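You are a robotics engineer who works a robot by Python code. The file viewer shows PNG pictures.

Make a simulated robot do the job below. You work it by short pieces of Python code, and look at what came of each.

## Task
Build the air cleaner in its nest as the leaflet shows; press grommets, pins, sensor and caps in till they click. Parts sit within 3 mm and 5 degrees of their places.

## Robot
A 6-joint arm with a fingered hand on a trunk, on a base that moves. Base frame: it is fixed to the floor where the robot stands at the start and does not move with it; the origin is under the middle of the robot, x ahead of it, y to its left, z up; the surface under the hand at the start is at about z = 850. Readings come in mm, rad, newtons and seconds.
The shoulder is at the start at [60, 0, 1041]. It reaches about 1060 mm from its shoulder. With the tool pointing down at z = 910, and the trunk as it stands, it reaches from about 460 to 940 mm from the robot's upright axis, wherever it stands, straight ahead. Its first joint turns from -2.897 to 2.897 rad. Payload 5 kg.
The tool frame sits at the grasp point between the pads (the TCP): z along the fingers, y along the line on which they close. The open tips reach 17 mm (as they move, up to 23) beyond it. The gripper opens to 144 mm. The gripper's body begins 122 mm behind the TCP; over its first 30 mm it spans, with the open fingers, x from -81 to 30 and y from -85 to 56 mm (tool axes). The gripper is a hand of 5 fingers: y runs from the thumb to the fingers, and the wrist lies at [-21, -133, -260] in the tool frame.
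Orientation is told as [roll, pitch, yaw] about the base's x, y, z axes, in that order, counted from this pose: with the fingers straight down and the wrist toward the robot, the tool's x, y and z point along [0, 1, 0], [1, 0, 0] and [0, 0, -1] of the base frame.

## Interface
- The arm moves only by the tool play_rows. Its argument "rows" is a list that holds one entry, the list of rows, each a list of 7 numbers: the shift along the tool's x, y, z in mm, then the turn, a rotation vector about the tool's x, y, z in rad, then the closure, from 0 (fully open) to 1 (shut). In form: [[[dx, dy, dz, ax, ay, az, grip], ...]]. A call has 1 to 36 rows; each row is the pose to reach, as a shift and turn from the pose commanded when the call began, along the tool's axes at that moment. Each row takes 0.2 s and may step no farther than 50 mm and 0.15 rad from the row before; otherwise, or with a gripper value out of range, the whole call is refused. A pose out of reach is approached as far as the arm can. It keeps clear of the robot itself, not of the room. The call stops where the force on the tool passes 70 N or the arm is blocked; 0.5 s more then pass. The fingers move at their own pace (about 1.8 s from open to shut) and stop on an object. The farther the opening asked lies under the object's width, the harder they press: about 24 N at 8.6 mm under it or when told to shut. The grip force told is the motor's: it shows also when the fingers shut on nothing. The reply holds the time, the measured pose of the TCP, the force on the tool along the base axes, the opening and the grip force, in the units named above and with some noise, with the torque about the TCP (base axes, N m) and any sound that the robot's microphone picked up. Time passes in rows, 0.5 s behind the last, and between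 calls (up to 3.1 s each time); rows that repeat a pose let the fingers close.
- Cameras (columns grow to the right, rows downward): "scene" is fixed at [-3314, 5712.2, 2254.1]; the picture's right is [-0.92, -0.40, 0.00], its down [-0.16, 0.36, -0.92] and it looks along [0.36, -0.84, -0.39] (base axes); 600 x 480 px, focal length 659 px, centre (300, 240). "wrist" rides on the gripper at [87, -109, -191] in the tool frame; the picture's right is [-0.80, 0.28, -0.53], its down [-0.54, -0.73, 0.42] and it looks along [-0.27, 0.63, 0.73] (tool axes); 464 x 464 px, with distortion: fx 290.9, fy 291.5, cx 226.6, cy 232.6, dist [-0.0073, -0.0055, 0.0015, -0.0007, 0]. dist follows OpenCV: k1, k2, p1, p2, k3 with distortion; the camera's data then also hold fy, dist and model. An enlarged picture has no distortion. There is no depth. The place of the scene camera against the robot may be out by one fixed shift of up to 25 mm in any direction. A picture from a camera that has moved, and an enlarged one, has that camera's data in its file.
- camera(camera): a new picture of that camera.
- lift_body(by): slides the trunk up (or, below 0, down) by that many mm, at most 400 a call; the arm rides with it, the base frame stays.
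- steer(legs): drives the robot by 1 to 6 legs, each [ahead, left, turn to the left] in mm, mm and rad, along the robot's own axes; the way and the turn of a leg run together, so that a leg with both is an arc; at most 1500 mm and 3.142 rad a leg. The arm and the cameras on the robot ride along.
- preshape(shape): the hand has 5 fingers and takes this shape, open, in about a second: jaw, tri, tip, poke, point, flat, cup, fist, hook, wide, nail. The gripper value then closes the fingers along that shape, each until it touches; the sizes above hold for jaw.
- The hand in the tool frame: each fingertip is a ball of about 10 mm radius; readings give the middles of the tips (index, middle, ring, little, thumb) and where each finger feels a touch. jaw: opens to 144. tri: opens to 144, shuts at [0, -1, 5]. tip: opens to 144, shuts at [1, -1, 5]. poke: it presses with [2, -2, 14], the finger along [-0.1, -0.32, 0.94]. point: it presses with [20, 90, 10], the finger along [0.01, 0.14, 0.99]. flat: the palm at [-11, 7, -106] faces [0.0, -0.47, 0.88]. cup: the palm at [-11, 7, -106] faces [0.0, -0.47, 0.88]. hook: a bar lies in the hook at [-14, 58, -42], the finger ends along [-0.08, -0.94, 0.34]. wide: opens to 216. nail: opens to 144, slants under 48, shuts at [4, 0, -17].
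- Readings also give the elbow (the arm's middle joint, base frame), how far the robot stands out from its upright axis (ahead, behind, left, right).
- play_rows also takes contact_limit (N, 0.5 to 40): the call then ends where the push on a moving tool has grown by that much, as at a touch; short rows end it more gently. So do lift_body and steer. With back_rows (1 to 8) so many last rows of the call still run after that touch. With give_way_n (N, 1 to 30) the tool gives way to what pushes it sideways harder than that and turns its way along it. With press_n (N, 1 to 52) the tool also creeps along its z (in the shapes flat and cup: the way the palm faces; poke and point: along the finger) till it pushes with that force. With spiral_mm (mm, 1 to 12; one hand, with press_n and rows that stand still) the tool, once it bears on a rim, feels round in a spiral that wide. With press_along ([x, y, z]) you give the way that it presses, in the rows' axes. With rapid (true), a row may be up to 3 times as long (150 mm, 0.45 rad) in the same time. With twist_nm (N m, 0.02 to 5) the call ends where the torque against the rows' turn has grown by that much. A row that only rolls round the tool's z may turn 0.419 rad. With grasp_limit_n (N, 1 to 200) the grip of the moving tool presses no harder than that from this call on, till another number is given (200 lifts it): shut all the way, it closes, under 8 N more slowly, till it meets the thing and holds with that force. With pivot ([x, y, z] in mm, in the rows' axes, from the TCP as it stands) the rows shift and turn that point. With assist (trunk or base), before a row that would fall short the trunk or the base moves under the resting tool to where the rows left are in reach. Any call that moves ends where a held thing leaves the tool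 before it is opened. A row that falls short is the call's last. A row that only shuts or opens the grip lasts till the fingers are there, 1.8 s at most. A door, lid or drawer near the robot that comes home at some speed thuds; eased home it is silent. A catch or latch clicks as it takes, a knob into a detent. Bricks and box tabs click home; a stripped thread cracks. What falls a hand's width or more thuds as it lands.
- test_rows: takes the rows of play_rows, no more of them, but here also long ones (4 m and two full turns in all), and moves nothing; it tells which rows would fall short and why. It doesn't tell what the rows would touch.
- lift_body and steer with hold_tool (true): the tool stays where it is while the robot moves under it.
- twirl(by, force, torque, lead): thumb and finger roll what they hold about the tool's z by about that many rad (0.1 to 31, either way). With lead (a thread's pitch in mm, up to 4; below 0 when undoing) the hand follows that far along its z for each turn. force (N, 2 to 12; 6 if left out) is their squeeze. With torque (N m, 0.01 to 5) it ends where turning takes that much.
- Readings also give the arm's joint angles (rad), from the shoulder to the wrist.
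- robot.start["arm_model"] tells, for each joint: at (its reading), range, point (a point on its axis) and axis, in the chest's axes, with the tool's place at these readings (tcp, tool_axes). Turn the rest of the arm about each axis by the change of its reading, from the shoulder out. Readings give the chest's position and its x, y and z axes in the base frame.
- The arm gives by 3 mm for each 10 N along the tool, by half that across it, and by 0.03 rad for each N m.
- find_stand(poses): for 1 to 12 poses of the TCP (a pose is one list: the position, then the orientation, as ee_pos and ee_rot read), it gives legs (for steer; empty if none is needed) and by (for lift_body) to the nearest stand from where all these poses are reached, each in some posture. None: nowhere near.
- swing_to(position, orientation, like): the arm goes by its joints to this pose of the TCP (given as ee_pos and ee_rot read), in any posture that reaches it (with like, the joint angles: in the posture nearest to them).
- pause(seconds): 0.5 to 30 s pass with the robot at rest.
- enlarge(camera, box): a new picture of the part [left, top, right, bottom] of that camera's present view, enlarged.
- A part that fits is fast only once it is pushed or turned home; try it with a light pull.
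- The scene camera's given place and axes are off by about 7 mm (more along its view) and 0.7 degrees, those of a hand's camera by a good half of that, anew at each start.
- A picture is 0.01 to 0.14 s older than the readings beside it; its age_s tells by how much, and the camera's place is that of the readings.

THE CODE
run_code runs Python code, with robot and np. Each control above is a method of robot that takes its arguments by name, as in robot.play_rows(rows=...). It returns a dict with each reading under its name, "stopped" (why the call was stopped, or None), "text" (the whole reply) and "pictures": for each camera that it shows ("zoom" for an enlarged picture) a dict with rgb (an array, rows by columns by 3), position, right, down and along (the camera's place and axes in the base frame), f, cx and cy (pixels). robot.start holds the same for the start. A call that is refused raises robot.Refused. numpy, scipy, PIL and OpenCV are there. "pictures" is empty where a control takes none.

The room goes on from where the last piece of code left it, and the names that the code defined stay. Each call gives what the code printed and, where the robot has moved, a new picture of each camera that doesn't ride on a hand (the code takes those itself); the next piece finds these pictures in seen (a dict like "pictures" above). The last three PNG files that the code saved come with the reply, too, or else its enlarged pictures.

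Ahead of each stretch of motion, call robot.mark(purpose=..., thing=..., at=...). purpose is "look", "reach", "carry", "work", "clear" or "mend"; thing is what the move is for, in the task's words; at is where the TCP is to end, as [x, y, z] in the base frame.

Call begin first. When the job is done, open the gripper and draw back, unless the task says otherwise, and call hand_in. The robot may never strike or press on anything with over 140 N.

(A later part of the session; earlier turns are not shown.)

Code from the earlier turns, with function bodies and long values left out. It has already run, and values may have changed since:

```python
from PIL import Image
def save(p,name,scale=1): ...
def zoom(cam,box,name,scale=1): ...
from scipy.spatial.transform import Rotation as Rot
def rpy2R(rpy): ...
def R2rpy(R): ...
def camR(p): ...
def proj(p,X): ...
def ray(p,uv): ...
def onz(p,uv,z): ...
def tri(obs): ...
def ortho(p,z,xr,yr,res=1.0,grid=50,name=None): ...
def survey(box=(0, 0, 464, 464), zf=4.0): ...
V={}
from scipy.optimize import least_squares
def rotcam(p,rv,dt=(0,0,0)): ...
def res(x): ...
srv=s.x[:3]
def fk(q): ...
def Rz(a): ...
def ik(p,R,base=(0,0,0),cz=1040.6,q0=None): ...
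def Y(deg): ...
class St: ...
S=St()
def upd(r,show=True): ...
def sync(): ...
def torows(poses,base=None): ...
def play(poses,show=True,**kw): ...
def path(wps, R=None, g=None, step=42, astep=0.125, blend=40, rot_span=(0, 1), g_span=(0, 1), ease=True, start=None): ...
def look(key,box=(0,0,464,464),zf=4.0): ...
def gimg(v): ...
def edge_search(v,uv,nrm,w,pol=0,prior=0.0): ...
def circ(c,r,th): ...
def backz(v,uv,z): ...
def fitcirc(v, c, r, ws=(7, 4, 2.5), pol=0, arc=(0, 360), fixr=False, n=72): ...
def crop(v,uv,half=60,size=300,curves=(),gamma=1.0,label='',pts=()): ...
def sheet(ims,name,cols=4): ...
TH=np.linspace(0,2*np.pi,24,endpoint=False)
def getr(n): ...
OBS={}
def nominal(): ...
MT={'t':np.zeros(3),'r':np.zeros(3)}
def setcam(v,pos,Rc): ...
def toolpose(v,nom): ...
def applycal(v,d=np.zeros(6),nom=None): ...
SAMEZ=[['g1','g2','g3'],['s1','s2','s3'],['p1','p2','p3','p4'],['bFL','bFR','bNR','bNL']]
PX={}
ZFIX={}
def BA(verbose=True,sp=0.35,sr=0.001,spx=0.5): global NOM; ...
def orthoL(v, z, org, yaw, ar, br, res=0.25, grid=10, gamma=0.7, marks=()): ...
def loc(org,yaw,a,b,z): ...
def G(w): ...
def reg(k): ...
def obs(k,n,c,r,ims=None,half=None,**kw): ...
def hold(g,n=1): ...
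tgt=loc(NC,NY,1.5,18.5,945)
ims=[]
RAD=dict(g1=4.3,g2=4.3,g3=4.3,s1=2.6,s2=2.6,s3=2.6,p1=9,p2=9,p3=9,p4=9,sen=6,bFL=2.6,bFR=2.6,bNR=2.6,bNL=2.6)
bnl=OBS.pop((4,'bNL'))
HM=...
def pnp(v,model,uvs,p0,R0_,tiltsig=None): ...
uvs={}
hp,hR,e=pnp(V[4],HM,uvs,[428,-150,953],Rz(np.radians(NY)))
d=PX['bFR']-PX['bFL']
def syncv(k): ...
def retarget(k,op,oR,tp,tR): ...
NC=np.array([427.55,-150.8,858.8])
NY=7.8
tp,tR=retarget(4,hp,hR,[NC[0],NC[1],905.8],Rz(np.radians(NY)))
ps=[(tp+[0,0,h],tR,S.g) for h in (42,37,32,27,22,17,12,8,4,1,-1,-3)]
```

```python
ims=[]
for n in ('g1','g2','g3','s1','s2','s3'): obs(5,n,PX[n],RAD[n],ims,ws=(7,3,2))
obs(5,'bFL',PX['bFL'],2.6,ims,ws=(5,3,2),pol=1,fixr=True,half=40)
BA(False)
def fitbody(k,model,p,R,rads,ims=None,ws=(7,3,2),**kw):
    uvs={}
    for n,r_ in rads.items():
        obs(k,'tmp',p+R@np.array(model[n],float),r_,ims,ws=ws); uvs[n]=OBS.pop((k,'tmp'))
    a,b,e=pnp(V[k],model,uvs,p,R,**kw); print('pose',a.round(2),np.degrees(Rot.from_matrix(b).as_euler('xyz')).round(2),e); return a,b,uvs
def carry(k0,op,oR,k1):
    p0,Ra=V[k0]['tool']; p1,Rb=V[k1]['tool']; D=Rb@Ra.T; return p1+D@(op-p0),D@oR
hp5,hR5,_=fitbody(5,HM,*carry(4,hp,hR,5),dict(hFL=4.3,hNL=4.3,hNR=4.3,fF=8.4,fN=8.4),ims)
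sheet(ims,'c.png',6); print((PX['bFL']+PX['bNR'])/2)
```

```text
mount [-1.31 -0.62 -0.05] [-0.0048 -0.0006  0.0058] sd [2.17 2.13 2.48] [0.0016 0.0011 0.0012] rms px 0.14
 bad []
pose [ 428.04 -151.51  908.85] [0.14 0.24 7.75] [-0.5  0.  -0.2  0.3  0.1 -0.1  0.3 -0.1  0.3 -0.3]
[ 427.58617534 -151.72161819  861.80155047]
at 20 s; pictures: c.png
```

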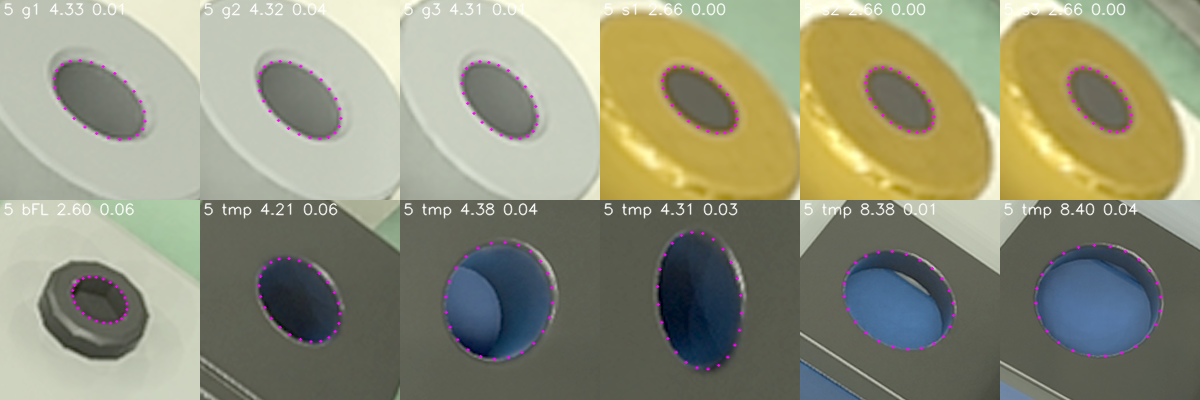

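```python
def height_at(v,uv,xy):
    o,d=ray(v,uv); t=np.dot(np.array(xy[:2])-o[:2],d[:2])/np.dot(d[:2],d[:2]); X=o+t*d; return X[2],np.linalg.norm(X[:2]-xy[:2])
c=onz(V[5],(327/.7,838/.7),hp5[2]); print('housing bottom in nest',height_at(V[5],(270/.7,887/.7),c))
c=onz(V[3],(268/.8,492/.8),PX['hNL0'][2]); print('on bench',PX['hNL0'][2],height_at(V[3],(210/.8,548/.8),c))
syncv(5)
robot.mark(purpose='clear',thing='housing',at=[470,-90,975])
ps=hold(G(122),1)
r=play(ps,False)
ps=path([S.cp+[0,0,70],(470,-90,975)],R=Y(NY),step=36); ps+=[ps[-1]]
r=play(ps)
robot.mark(purpose='reach',thing='grommet',at=[568,10,885])
r=upd(robot.preshape(shape='nail')); S.g=0
look(6); reg(6); save(V[6],'v.png',0.7)
```

```text
housing bottom in nest (np.float64(857.897045409429), np.float64(0.16632629187346717))
on bench 897.5289854818684 (np.float64(847.1857565476543), np.float64(0.15937098297352817))
ee_pos: [471.7, -91.5, 972.2] | ee_rot: [-0.002, 0.003, 0.136] | wrist_force: [-1.0, 0.3, -0.7] | width: 122.1 | gripper_force: 0.1 | fingertips: [[7.5, 71.2, 6.6], [-16.3, 71.1, 6.4], [-39.2, 71.8, 1.1], [-60.0, 68.5, -21.2], [0.9, -73.3, 4.4]] | joint angles: [-0.005, -0.26, 0.0, 2.07, -0.208, 0.801, -0.211] | joints allow a turn about the tool's z of: [2.618, -1.92]
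ee_pos: [471.4, -91.9, 972.6] | ee_rot: [-0.002, 0.0, 0.135] | wrist_force: [1.0, 0.0, 0.6] | width: 135.2 | gripper_force: 0.0 | fingertips: [[-0.2, 78.2, 5.3], [-13.4, -4.4, -65.3], [-35.9, -9.6, -74.6], [-51.7, -14.7, -81.7], [-0.4, -82.9, 3.3]] | joint angles: [-0.005, -0.264, 0.0, 2.073, -0.208, 0.796, -0.208]
at 25 s; pictures: scene, v.png
```

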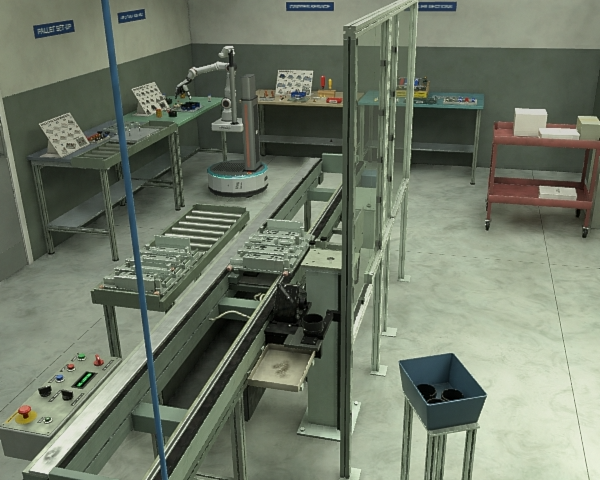

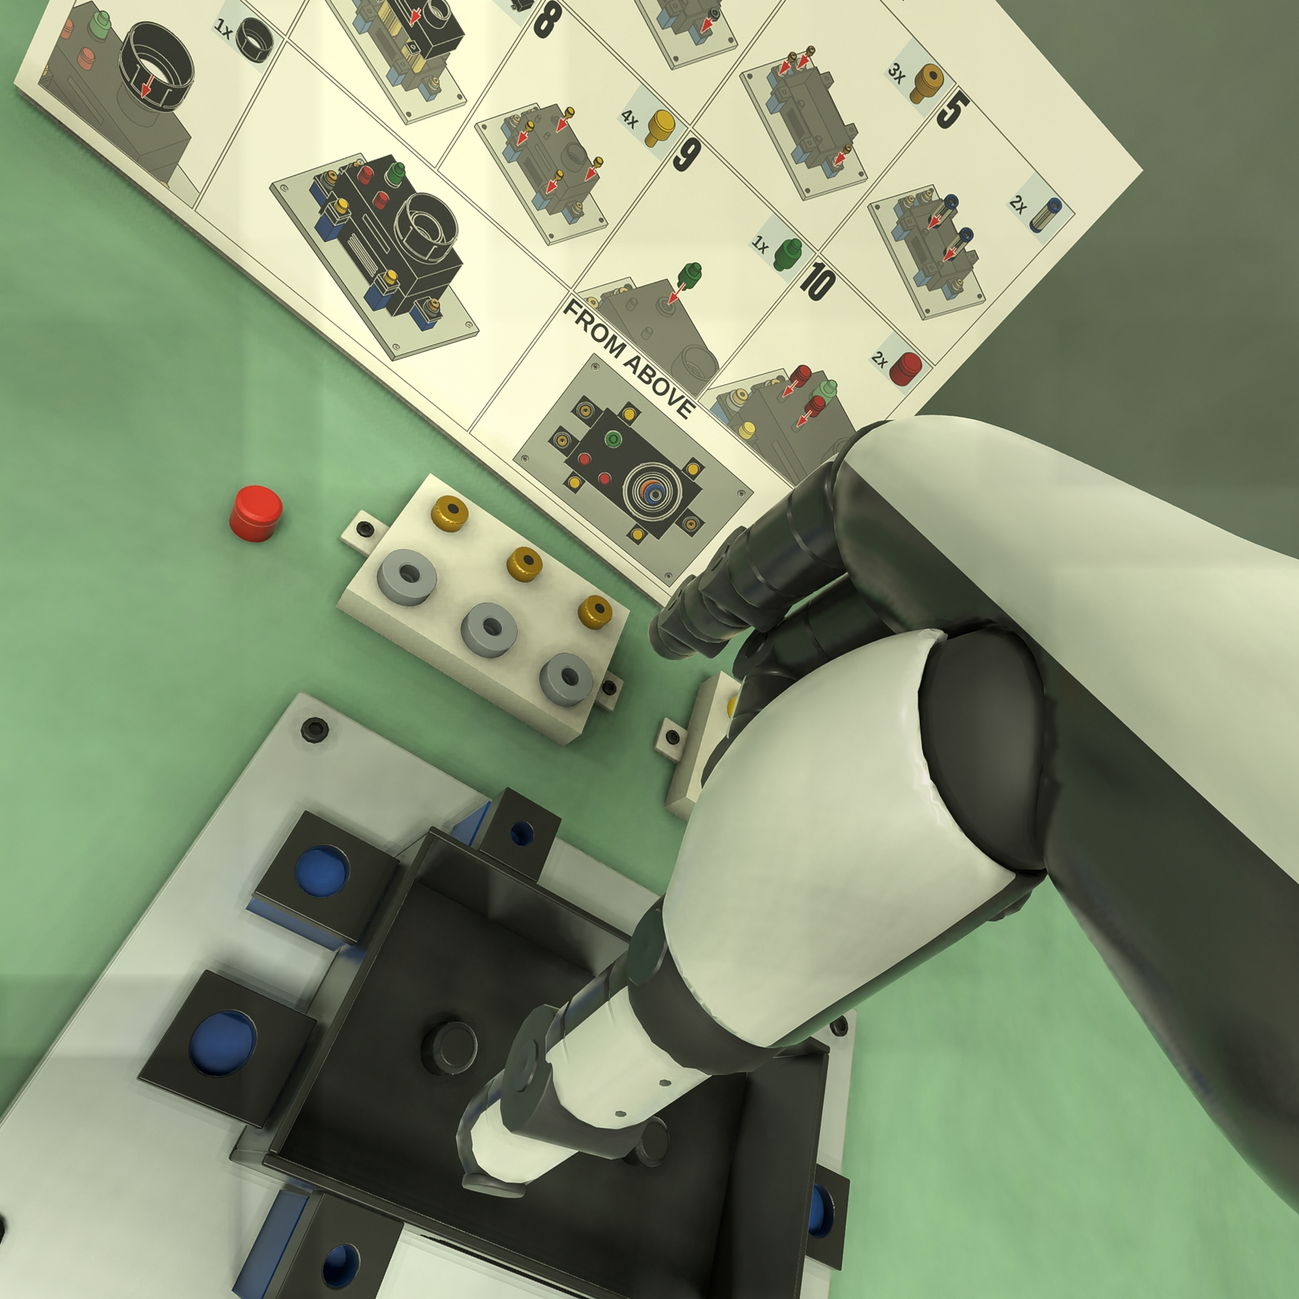

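```python
ims=[]
for n in ('g1','g2','g3','s1','s2','s3'): obs(6,n,PX[n],RAD[n],ims,ws=(7,3,2))
obs(6,'bFL',PX['bFL'],2.6,ims,ws=(5,3,2),pol=1,fixr=True,half=40)
BA(False)
hp6,hR6,uvs=fitbody(6,HM,hp5,hR5,dict(hFL=4.3,hNL=4.3,fF=8.4,fN=8.4),ims,tiltsig=0.002)
for n in uvs: OBS[6,n]=uvs[n]; PX[n]=hp6+hR6@HM[n]
c,r_=obs(6,'postL',onz(V[6],(456/.7,1044/.7),876),6,ims,ws=(5,3,2))
sheet(ims,'c.png',6)
for n in ('g1','g2','g3','s1','s2','s3','fF','fN'): print(n,PX[n].round(2))
za=zoom('wrist',[0,0,105,80],'za.png',2); zb=zoom('wrist',[100,0,200,60],'zb.png',2)
c=onz(V[6],(375/.7,579/.7),PX['g1'][2]-9); 
print('tray corner',height_at(V[6],(569/.7,728/.7),onz(V[6],(568/.7,745/.7),847.2)))
print(tri([(V[6],(430/.7,473/.7)),(V[5],(481/.7,256/.7)),(V[0],(190/.7,339/.7)),(V[1],(159/.7,36/.7))]))
```

```text
mount [-0.94 -0.19  0.22] [-0.005  -0.0003  0.0064] sd [2.12 2.11 2.47] [0.0016 0.0011 0.0012] rms px 0.14
 bad []
pose [ 428.69 -151.12  908.82] [0.18 0.27 7.67] [ 0.1 -0.3 -0.2 -0.3  0.4  0.1 -0.2  0.5  0.1  0.1]
g1 [567.05   9.33 872.21]
g2 [572.83 -32.25 872.2 ]
g3 [578.6  -73.88 872.2 ]
s1 [611.75  15.56 872.02]
s2 [617.52 -26.04 872.01]
s3 [623.29 -67.65 872.01]
fF [440.54 -37.46 889.03]
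fN [387.02 -44.66 889.28]
tray corner (np.float64(855.8906863830196), np.float64(6.1807897885052165))
(array([627.72836581,  35.61228498, 863.39149993]), [0.49, 0.37, 0.14, 0.34])
at 25 s; pictures: c.png, za.png, zb.png
```

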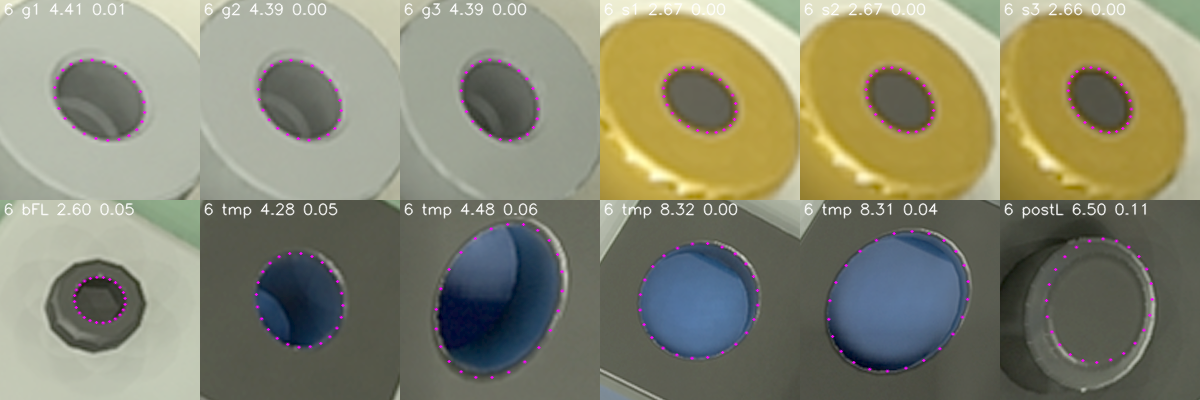

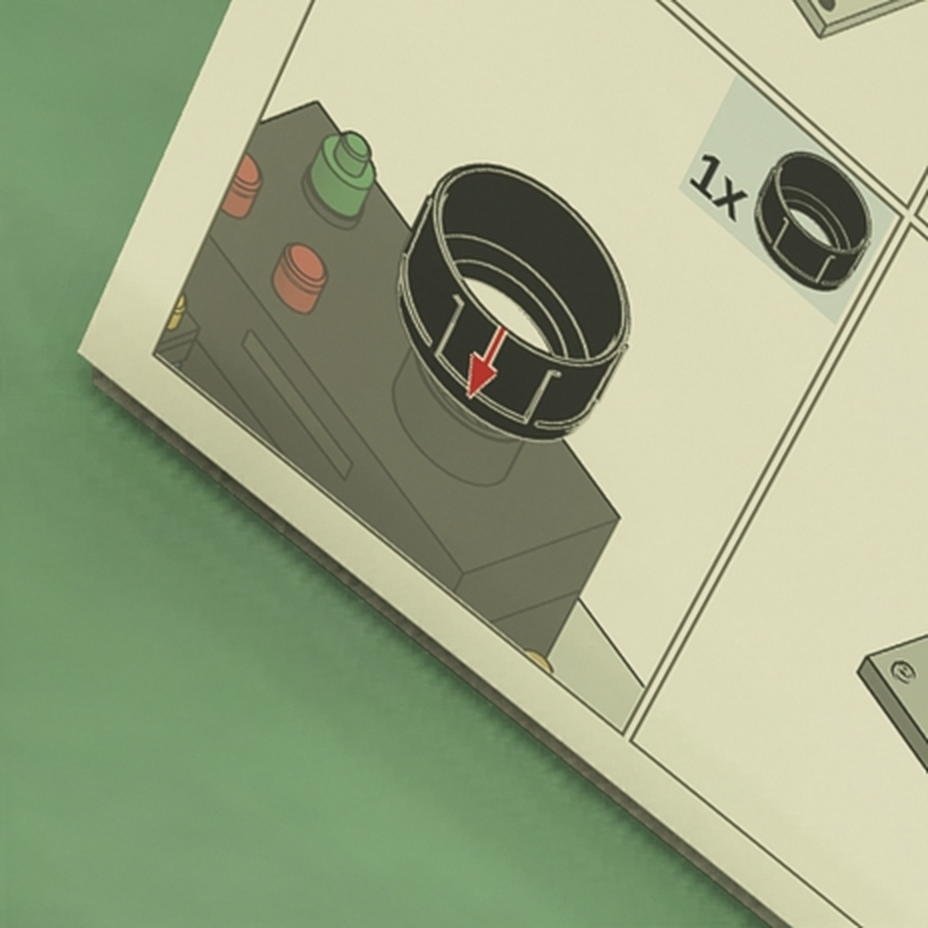

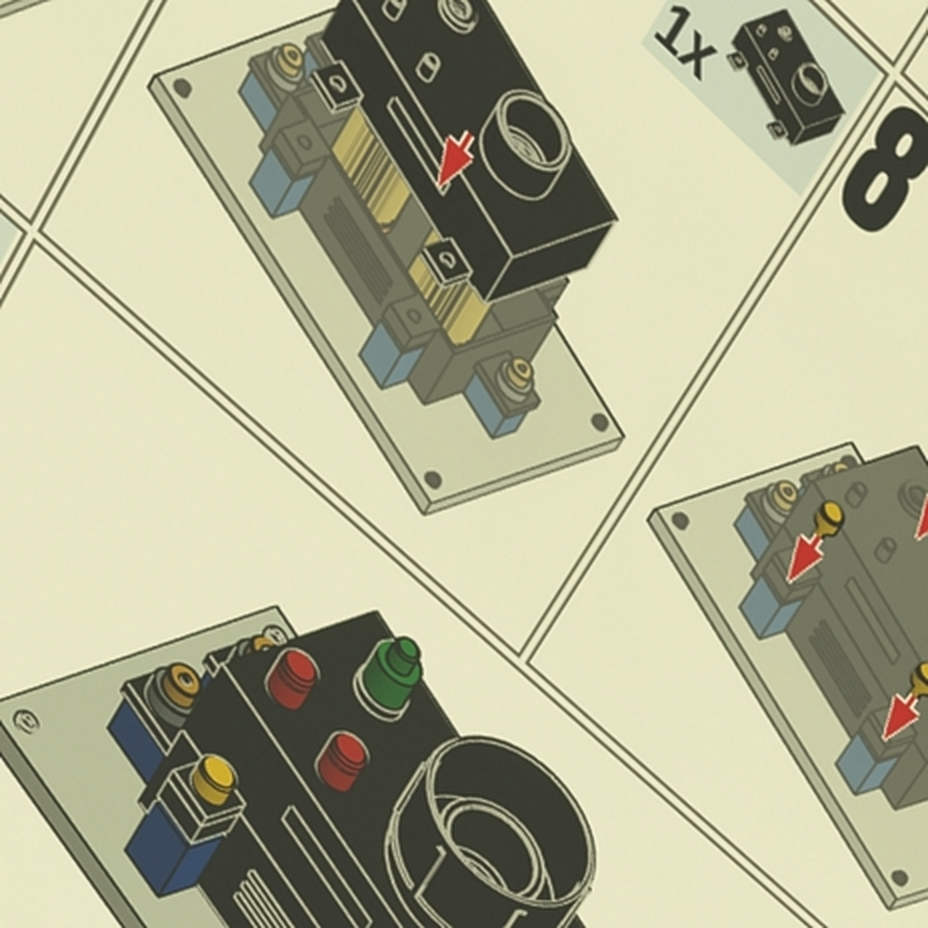

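```python
OBS.pop((6,'postL'),None)
print('leaflet',tri([(V[0],(444/.7,463/.7)),(V[5],(757/.7,477/.7)),(V[1],(430/.7,235/.7))]),tri([(V[0],(693/.7,62/.7)),(V[6],(1142/.7,170/.7)),(V[4],(1144/.7,28/.7))]),onz(V[6],(14/.7,88/.7),850))
syncv(6)
g=PX['g1']
ps=path([(g[0]-10,g[1]-12,935),(g[0],g[1],905)],R=Y(NY),g=G(38),step=20,g_span=(0,0.8)); ps+=[ps[-1]]*1
print(len(ps)); r=play(ps); print(S.p-S.cp)
look(7,box=(110,180,340,410),zf=4); reg(7); save(V[7],'v.png',1)
```

```text
leaflet (array([ 679.22533424, -130.39451136,  849.325042  ]), [0.3, 0.58, 0.66]) (array([ 825.64515288, -123.5686281 , 1111.67471256]), [0.26, 0.17, 0.12]) [656.26337525 288.39648551 850.        ]
12
ee_pos: [568.0, 9.2, 905.4] | ee_rot: [0.0, 0.001, 0.136] | wrist_force: [0.6, 0.2, -0.4] | width: 38.0 | gripper_force: 0.1 | fingertips: [[2.2, 30.0, -14.6], [-13.9, -4.4, -67.0], [-34.6, -9.2, -78.3], [-50.9, -11.0, -88.0], [3.0, -30.6, -16.3]] | joint angles: [-0.188, 0.106, 0.0, 1.861, -0.374, 0.634, 0.164] | joints allow a turn about the tool's z of: [2.269, 0.0]
[ 0.95470605 -0.1331412   0.4       ]
at 28 s; pictures: scene, v.png
```

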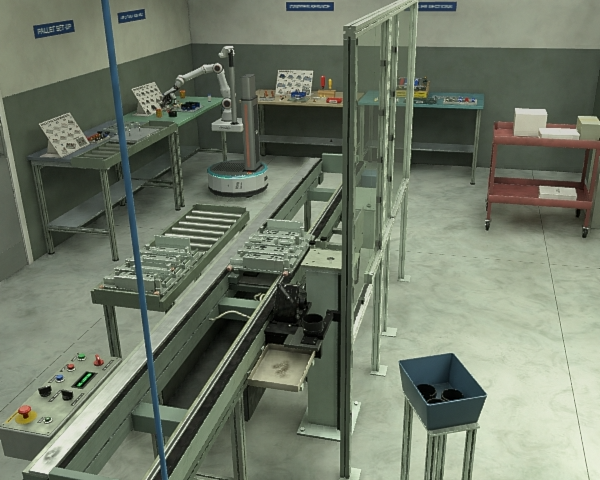

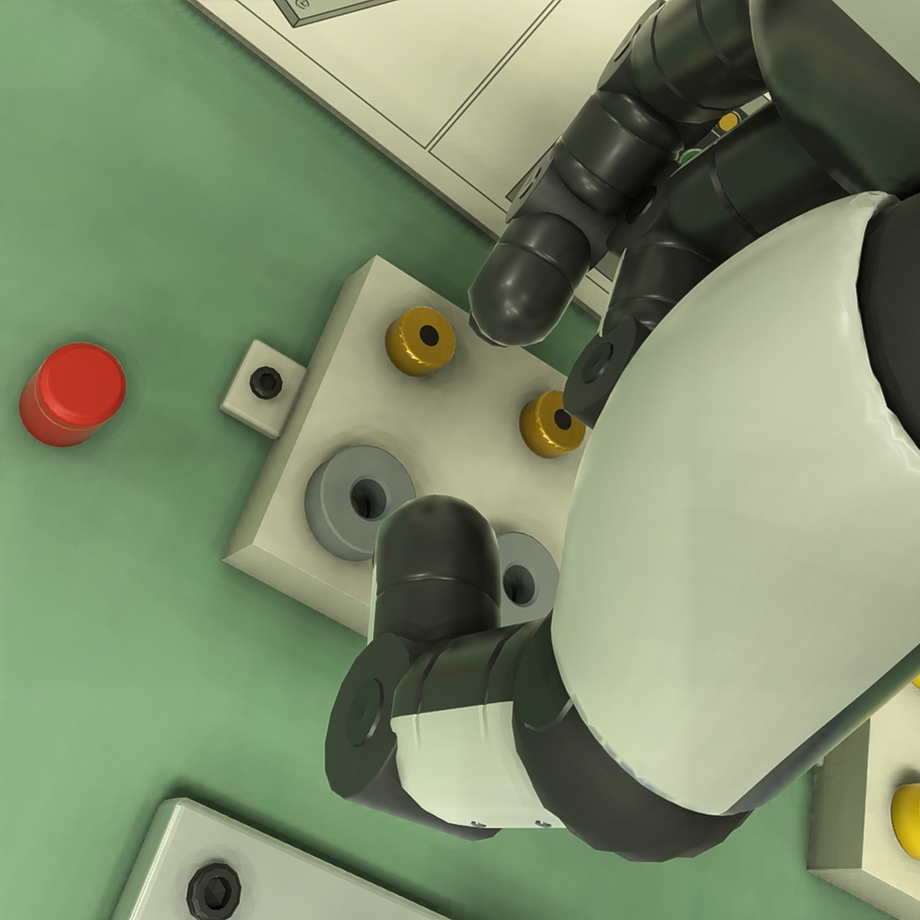

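```python
def scene_at(X,half=12,name='sc.png',scale=2):
    sc=rotcam(robot.start['pictures']['scene'],srv); u,v_=proj(sc,X)[0]
    return rotcam(zoom('scene',[int(u-half*1.25),int(v_-half),int(u+half*1.25),int(v_+half)],name,scale),srv)
z=scene_at(S.p+[0,0,20],12); print(z['f'])
p,Rt=V[7]['tool']; tips=np.array(S.r['fingertips'])
W=p+tips@Rt.T
cur=[]
for w,rr in ((W[0],9.5),(W[4],11)):
    d=w-V[7]['position']; d/=np.linalg.norm(d); a=np.cross(d,[0,0,1]); a/=np.linalg.norm(a); b=np.cross(d,a)
    cur.append(w+rr*(np.cos(TH)[:,None]*a+np.sin(TH)[:,None]*b))
Image.fromarray(crop(V[7],np.array([470,430]),200,900,cur,0.6)).save('c.png')
```

```text
10550.3
at 28 s; pictures: sc.png, c.png
```

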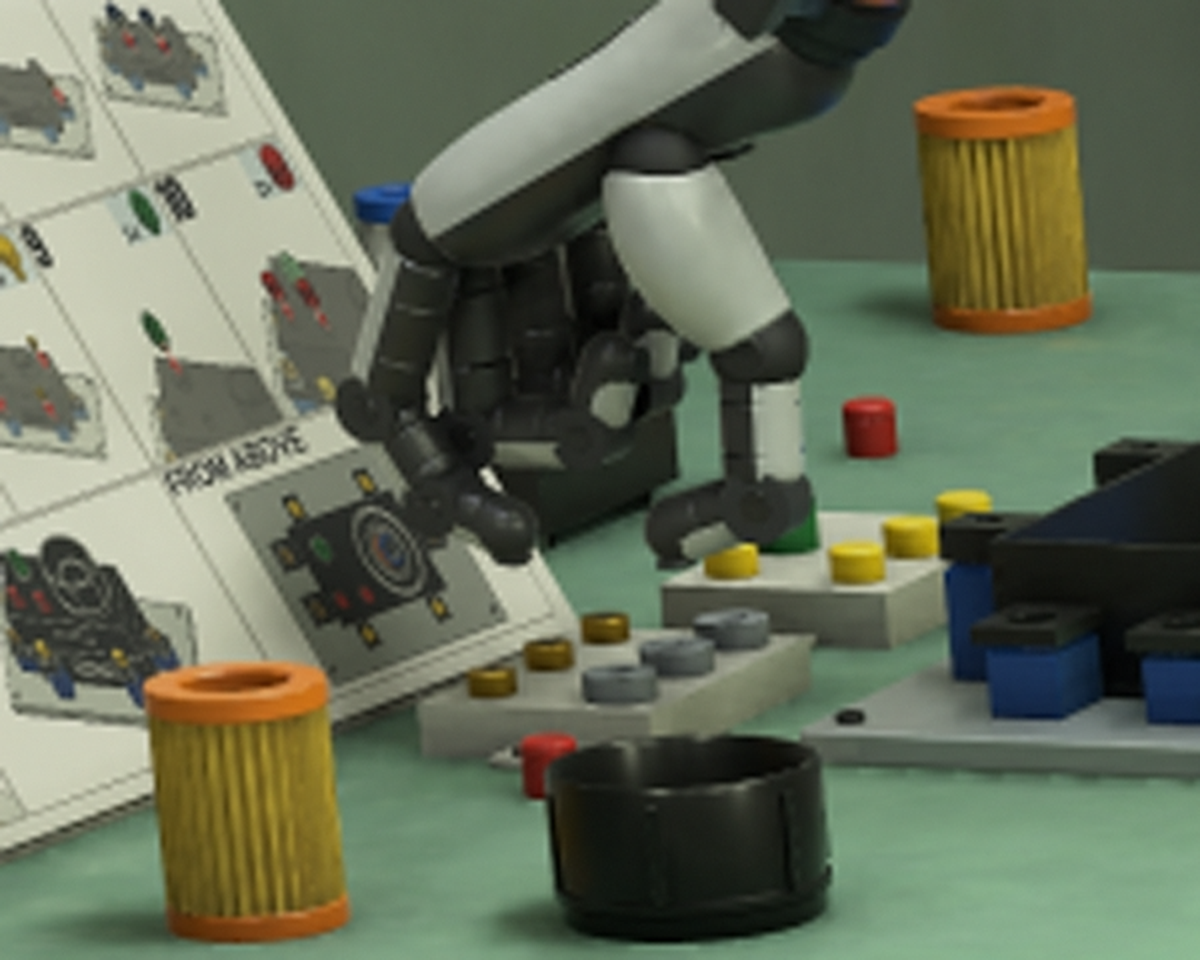

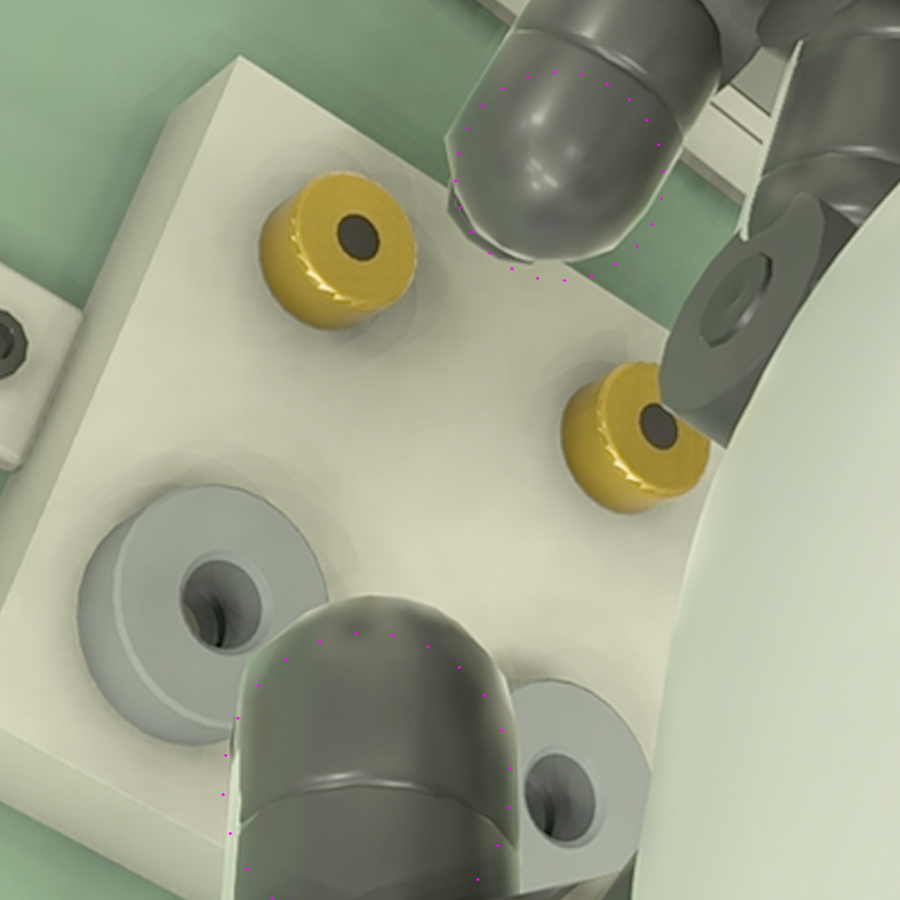

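```python
ims=[]
for n in ('g1','s1'): obs(7,n,PX[n],RAD[n],ims,ws=(7,3,2))
obs(7,'bFL',PX['bFL'],2.6,ims,ws=(5,3,2),pol=1,fixr=True,half=40)
BA(False); print(PX['g1'],fitcirc(V[7],PX['g1'],12,arc=(100,260))[1],fitcirc(V[7],PX['s1'],8,arc=(100,260))[1])
def resync(k=None,w=0.6):
    # blend the commanded pose as I track it with the measured one
    p,Rt=V[k]['tool'] if k is not None else (S.p,S.R)
    S.cp=S.cp+w*(p-S.cp); S.cR=Rot.from_rotvec(w*Rot.from_matrix(Rt@S.cR.T).as_rotvec()).as_matrix()@S.cR
resync(7,0.7)
Rt=Y(NY); t=PX['g1']-Rt@np.array([3.0+0.6,0.8,0]); 
ps=[(np.array([t[0],t[1],z]),Rt,S.g) for z in (900,895,890,885,880,875,871,868,866,864,862,860,858,856)]
r=play(ps,contact_limit=3); print(S.p,t)
look(8,box=(160,220,290,350),zf=6); reg(8); save(V[8],'v.png',1.2)
z=scene_at(S.p+[0,0,20],8)
```

```text
mount [-0.93 -0.37  0.02] [-0.0047 -0.0003  0.0062] sd [2.05 2.09 2.47] [0.0014 0.001  0.001 ] rms px 0.13
 bad []
[567.13745203   9.71480432 871.76039962] 12.079526824337616 7.541188774591778
ee_pos: [566.2, 7.0, 868.3] | ee_rot: [0.0, -0.002, 0.136] | wrist_force: [-0.9, -1.3, 0.9] | width: 37.9 | gripper_force: 0.0 | fingertips: [[1.5, 29.0, -15.7], [-13.9, -4.4, -67.0], [-34.6, -9.2, -78.3], [-50.9, -11.0, -88.0], [3.0, -30.6, -16.3]] | touch: [[5.9, 34.6, -6.4], -, -, -, -] | joint angles: [-0.182, 0.138, 0.0, 1.918, -0.375, 0.529, 0.223] | joints allow a turn about the tool's z of: [2.443, 0.0] | stopped in row 11: the force on the tool changed by as much as was asked; the commanded pose now lies on the row's line, as far along as the tool got
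[566.2   7.  868.3] [566.83342982   6.03953963 871.76039962]
at 31 s; pictures: scene, v.png, sc.png
```

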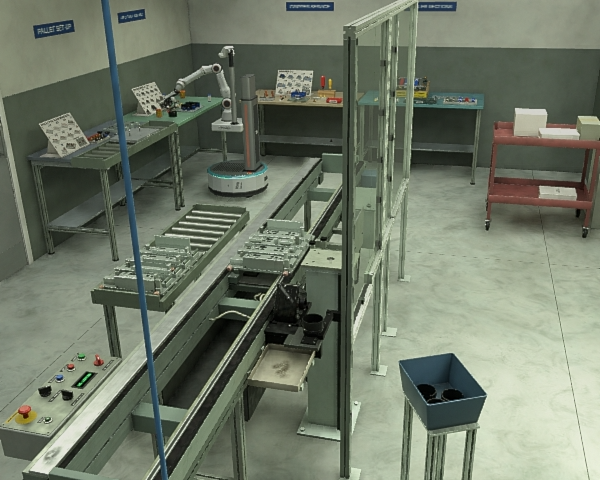

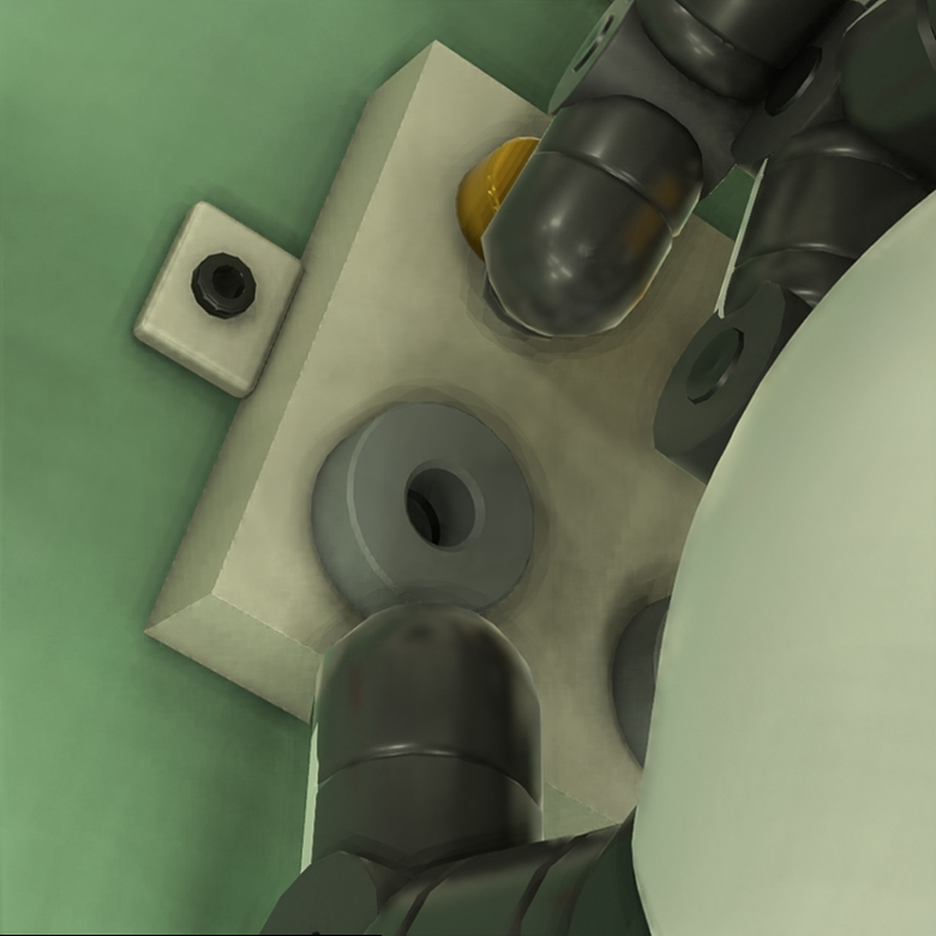

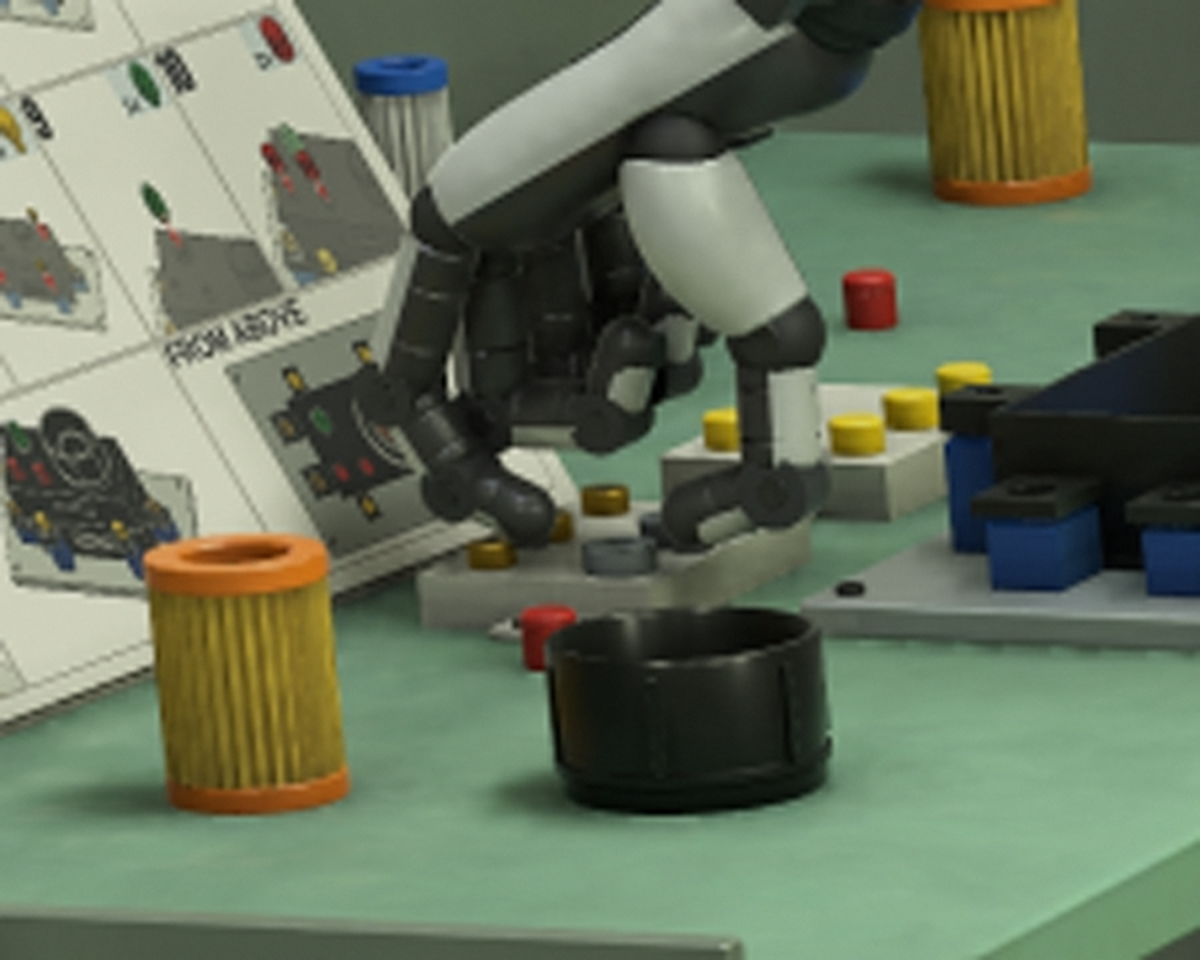

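```python
TC=[]  # (camera-frame point, tool axis, value, sigma)
def addTC(k,Xw,n,val,sg): TC.append((camR(V[k]).T@(np.array(Xw)-V[k]['position']),np.array(n,float),val,sg))
p,Rt=V[7]['tool']; Rc=camR(V[7]); m=np.array([2.6,-0.3,-15.5]); Xs=p+Rt@m+Rc@np.array([0.3,-2.4,0])
for i in (0,1): n=Rt.T@Rc[:,i]; addTC(7,Xs,n,n@m,0.7)
a,b,_=fitbody(5,HM,hp5,hR5,dict(hFL=4.3,hNL=4.3,hNR=4.3,fF=8.4,fN=8.4)); addTC(5,a,[0,1,0],-2.2,0.7)
a,b,_=fitbody(4,HM,hp,hR,dict(hFL=4.3,hNL=4.3,hNR=4.3,fF=8.4,fN=8.4)); addTC(4,a,[0,1,0],-1.6,0.7)
obs(8,'g1',PX['g1'],4.3,ws=(8,4,2))
addTC(8,PX['s1'],[0,0,1],-6.4,1.2)
import inspect
def BA(verbose=False,sp=0.35,sr=0.001,spx=0.5):
    global NOM
    NOM=nominal(); cnt={}
    for k,n in OBS: cnt[n]=cnt.get(n,0)+1
    ns=[n for n in cnt if cnt[n]>1]; ob=[(k,n) for k,n in OBS if n in ns]; ks=[k for k in V if any(k==o[0] for o in ob)]
    for k in V: applycal(V[k])
    P0=np.array([PX[n] if n in PX else tri([(V[k],OBS[k,m]) for k,m in ob if m==n])[0] for n in ns])
    tp=[toolpose(V[k],NOM) for k in ks]; ki=np.array([ks.index(k) for k,n in ob]); ni=np.array([ns.index(n) for k,n in ob])
    U=np.array([(OBS[k,n]-[V[k]['cx'],V[k]['cy']])/V[k]['f'] for k,n in ob]); TP=np.array([t[0] for t in tp]); TR=np.array([t[1] for t in tp])
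    gs=[[ns.index(n) for n in g if n in ns] for g in SAMEZ]; zf=[(ns.index(n),z,sg) for n,(z,sg) in ZFIX.items() if n in ns]
    def f(x):
        d=x[6:6+6*len(ks)].reshape(-1,6); P=x[6+6*len(ks):].reshape(-1,3); Rm=Rot.from_rotvec(x[3:6]).as_matrix()@NOM[1]
        Rt=Rot.from_rotvec(d[:,3:]).as_matrix()@TR; pos=TP+d[:,:3]+Rt@(NOM[0]+x[:3]); Rc=Rt@Rm
        c=np.einsum('nij,ni->nj',Rc[ki],P[ni]-pos[ki]); e=(c[:,:2]/c[:,2:]-U)*1163.6/spx
        f.e=e*spx; e=e/np.sqrt(np.sqrt(1+(e**2).sum(1,keepdims=True)/4))
        ex=[]
        for g in gs:
            if len(g)>1: ex+=list((P[g,2]-P[g,2].mean())/0.15)
        ex+=[(P[i,2]-z)/sg for i,z,sg in zf]
        f.t=np.array([(n@(NOM[0]+x[:3]+Rm@C)-val) for C,n,val,sg in TC]); ex+=list(f.t/[t[3] for t in TC])
        return np.r_[e.ravel(),x[:3]/2.5,x[3:6]/0.005,(d[:,:3]/sp).ravel(),(d[:,3:]/sr).ravel(),ex]
    x0=np.r_[MT['t'],MT['r'],np.zeros(6*len(ks)),P0.ravel()]
    sc=np.r_[[1]*3,[.003]*3,np.tile([1,1,1,.003,.003,.003],len(ks)),np.ones(P0.size)]
    s=least_squares(f,x0,x_scale=sc,max_nfev=40); x=s.x; f(x); MT['t'],MT['r']=x[:3],x[3:6]
    d=x[6:6+6*len(ks)].reshape(-1,6); P=x[6+6*len(ks):].reshape(-1,3)
    for k in V: applycal(V[k],d[ks.index(k)] if k in ks else np.zeros(6))
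    for n,p in zip(ns,P): PX[n]=p
    sd=np.sqrt(np.diag(np.linalg.inv(s.jac.T@s.jac)))
    print('mount',x[:3].round(2),x[3:6].round(4),'sd',sd[:3].round(2),'rms px',np.sqrt((f.e**2).mean()).round(2),'TC',f.t.round(1),'last view',d[-1,:3].round(2),d[-1,3:].round(4))
    if verbose:
        for k,dd in zip(ks,d): print(' view',k,dd[:3].round(2),dd[3:].round(4))
        for n in ns: print(' ',n,PX[n].round(2),cnt[n])
    bad=[(o,e.round(1).tolist()) for o,e in zip(ob,f.e) if np.linalg.norm(e)>1.5]
    if bad: print(' bad',bad)
BA(True)
def intool(k,X): p,Rt=V[k]['tool']; return (Rt.T@(np.array(X)-p)).round(2)
print(intool(8,PX['g1']),intool(8,PX['s1']))
```

```text
pose [ 428.19 -150.99  908.73] [0.15 0.23 7.72] [-0.5  0.  -0.2  0.3  0.1 -0.1  0.3 -0.1  0.3 -0.3]
pose [ 428.71 -148.85  953.35] [1.43 0.13 7.39] [-0.4 -0.  -0.1  0.2  0.1  0.   0.1 -0.1  0.3 -0.2]
mount [-0.94 -3.59 -1.5 ] [-0.0047 -0.0006  0.0063] sd [0.75 0.51 0.82] rms px 0.13 TC [ 0.5 -0.7  0.1 -0.4  2. ] last view [ 0.04 -0.12  0.07] [0. 0. 0.]
 view 0 [-0.06 -0.05 -0.22] [-0.0004  0.0001 -0.0007]
 view 1 [-0.04 -0.47  0.14] [-0.0005 -0.0003 -0.    ]
 view 2 [0.15 0.37 0.08] [ 0.0003 -0.0001  0.0003]
 view 3 [-0.21 -0.25 -0.17] [ 0.0001 -0.0001 -0.0002]
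 view 4 [ 0.05 -0.1   0.17] [ 0.0001 -0.0003 -0.    ]
 view 5 [0.31 0.14 0.07] [-0.  0. -0.]
 view 6 [-0.19  0.76 -0.19] [0.0007 0.0005 0.0004]
 view 7 [-0.05 -0.27  0.07] [-0.0001  0.0001  0.0001]
 view 8 [ 0.04 -0.12  0.07] [0. 0. 0.]
  bFL [487.13  -4.58 862.92] 5
  bFR [ 524.32 -276.02  862.9 ] 2
  bNR [ 362.46 -298.87  862.95] 2
  g1 [564.04   9.2  873.19] 7
  g2 [569.82 -32.48 873.23] 5
  g3 [575.6  -74.17 873.25] 4
  s1 [608.77  15.39 873.06] 6
  s2 [614.55 -26.26 873.06] 5
  s3 [620.32 -67.93 873.07] 5
  p1 [ 633.35 -163.04  876.79] 2
  p2 [ 588.82 -169.22  876.78] 2
  p3 [ 594.61 -210.92  876.78] 2
  p4 [ 600.4  -252.55  876.79] 2
  sen [ 639.29 -204.74  891.86] 2
  boss [ 799.91 -270.87  905.2 ] 3
  spig [ 893.64 -283.36  927.2 ] 3
  lugNR [ 804.2  -356.    860.97] 2
  hNR0 [ 548.28 -656.61  898.58] 3
  hFL0 [ 649.46 -514.93  898.24] 2
  hNL0 [ 525.48 -538.72  898.99] 2
  fF0 [ 604.3  -471.78  878.36] 2
  fN0 [ 551.35 -482.03  878.5 ] 2
[ 3.08 -2.3  -4.42] [ 3.15 42.86 -4.24]
at 31 s; pictures: none, as the robot has not moved
```

```python
def at(X,Rt,off,z):  # TCP position that puts the tool point off (x,y) over X
    t=np.array(X,float)-Rt@np.array([off[0],off[1],0]); t[2]=z; return t
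syncv(8); Rt=Y(NY+30); g=PX['g1']+[-0.5,0,0]
robot.mark(purpose='mend',thing='grommet',at=at(g,Rt,(3,-0.3),861).round().tolist())
ps=[(at(g,Y(NY+a),(3,-0.3),z),Y(NY+a),G(36)) for a,z in ((3,870),(10,870.5),(17,870.5),(24,870),(29,868.5),(30,866),(30,864),(30,862),(30,860.5),(30,859),(30,857.5),(30,856))]
r=play(ps,contact_limit=3); print(S.p)
look(9,box=(110,180,340,410),zf=4); reg(9); save(V[9],'v.png',1)
```

```text
ee_pos: [566.3, 6.5, 861.2] | ee_rot: [0.0, 0.001, 0.66] | wrist_force: [0.0, -0.2, 0.1] | width: 36.5 | gripper_force: 0.1 | fingertips: [[3.3, 28.6, -16.0], [-11.6, -4.5, -66.7], [-35.0, -9.8, -78.8], [-51.7, -12.5, -88.2], [3.2, -29.6, -18.6]] | touch: [[7.7, 23.0, -5.1], -, -, -, -] | joint angles: [-0.044, 0.201, 0.0, 1.857, 0.38, 0.656, -1.044] | joints allow a turn about the tool's z of: [0.175, -1.571] | stopped in row 11: the force on the tool changed by as much as was asked; the commanded pose now lies on the row's line, as far along as the tool got
[566.3   6.5 861.2]
at 34 s; pictures: scene, v.png
```

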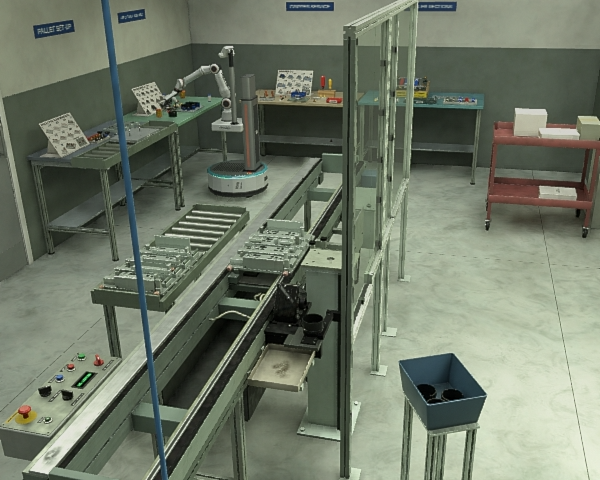

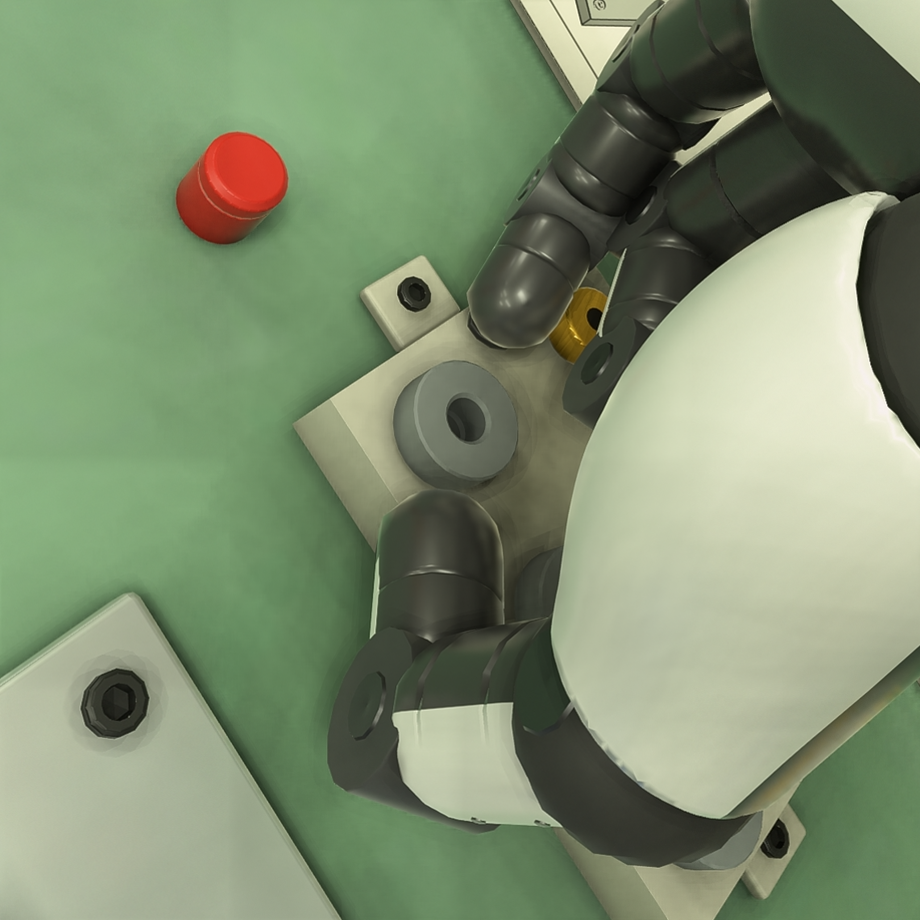

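```python
ims=[]
obs(9,'g1',PX['g1'],4.3,ims,ws=(8,4,2)); obs(9,'bFL',PX['bFL'],2.6,ims,ws=(7,3,2),pol=1,fixr=True,half=40)
for k,uv in ((6,(430/.7,473/.7)),(5,(481/.7,256/.7)),(0,(190/.7,339/.7)),(1,(159/.7,36/.7)),(7,(377,255))): OBS[k,'trayc']=np.array(uv)
ZFIX['trayc']=(866.0,0.4)
BA(); print(PX['g1'],PX['trayc'],intool(9,PX['g1']))
for k in (0,1,5,6,7): OBS.pop((k,'trayc'))
ZFIX['g1']=(PX['g1'][2],0.4)
c,r_=fitcirc(V[9],PX['g1'],12.1,arc=(100,260))[:2]
ims.append(crop(V[9],OBS[9,'g1'],100,200,[circ(PX['g1'],12,TH),circ([*PX['g1'][:2],866],12,TH)],0.6))
sheet(ims,'c.png',3)
```

```text
mount [-0.69 -3.94 -2.61] [-0.005  -0.0005  0.0063] sd [0.59 0.44 0.54] rms px 0.21 TC [ 0.8 -1.1 -0.1 -0.6  0.9] last view [-0.   -0.05  0.16] [ 0.     -0.     -0.0001]
[563.7077103    9.43040194 874.41590612] [624.22201916  35.61919474 865.73806865] [  4.07  -0.55 -13.5 ]
at 34 s; pictures: c.png
```

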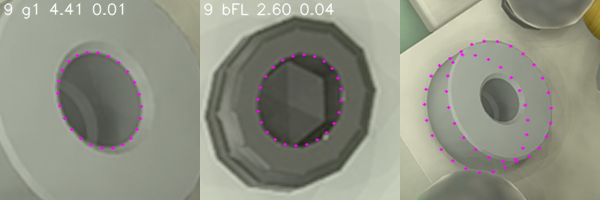

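```python
syncv(9)
robot.mark(purpose='reach',thing='grommet',at=S.cp.round().tolist())
r=play(hold(1.0,2),grasp_limit_n=6,press_n=3)
look(10,box=(190,230,268,308),zf=6); reg(10); save(V[10],'v.png',1.5)
```

```text
ee_pos: [565.9, 6.4, 860.9] | ee_rot: [0.0, 0.001, 0.66] | wrist_force: [0.3, -0.2, 3.6] | mean force: [0.74, 0.37, 3.87] | width: 17.4 | gripper_force: 6.0 | fingertips: [[4.4, 18.3, -16.4], [-12.4, -5.0, -82.4], [-35.1, -7.9, -91.7], [-52.3, -7.7, -99.0], [2.5, -21.4, -18.1]] | touch: [[5.0, 9.5, -13.6], -, -, -, [3.9, -13.3, -15.5]] | joint angles: [-0.044, 0.201, 0.0, 1.859, 0.382, 0.654, -1.045] | joints allow a turn about the tool's z of: [0.175, -1.571]
at 36 s; pictures: scene, v.png
```

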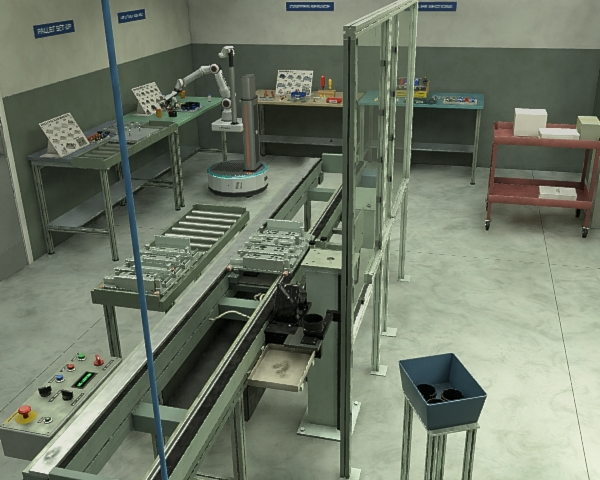

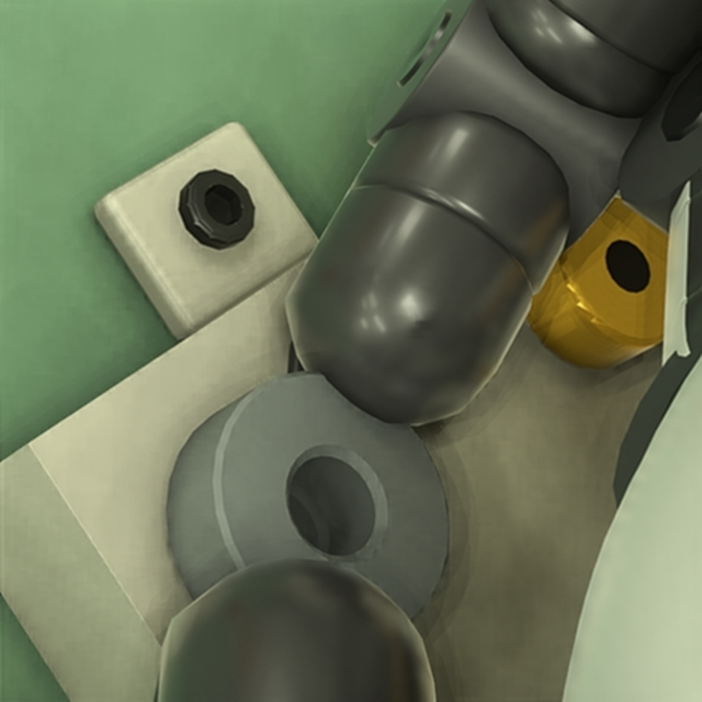

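```python
robot.mark(purpose='carry',thing='grommet',at=[436,-42,886])
Rt=S.cR
r=play([(S.cp+[0,0,h],Y(NY+30),1.0) for h in (3,8,15,23,31,36,38)]); print(S.p-S.cp)
look(11,box=(190,230,268,308),zf=6); reg(11); save(V[11],'v.png',1.5)
z=scene_at(S.p+[0,0,20],8)
```

```text
ee_pos: [565.5, 6.8, 897.8] | ee_rot: [0.0, 0.001, 0.66] | wrist_force: [-0.6, 0.1, -0.2] | width: 15.7 | gripper_force: 6.3 | fingertips: [[4.1, 17.0, -16.1], [-12.2, -3.1, -83.0], [-36.4, -6.5, -92.7], [-52.4, -6.2, -99.9], [2.5, -21.4, -18.1]] | touch: [[0.8, 8.9, -8.7], -, -, -, [2.0, -14.4, -8.0]] | joint angles: [-0.045, 0.164, 0.0, 1.81, 0.295, 0.742, -0.993] | joints allow a turn about the tool's z of: [0.175, -1.571]
[-0.4  0.4 -1.1]
at 38 s; pictures: scene, v.png, sc.png
```

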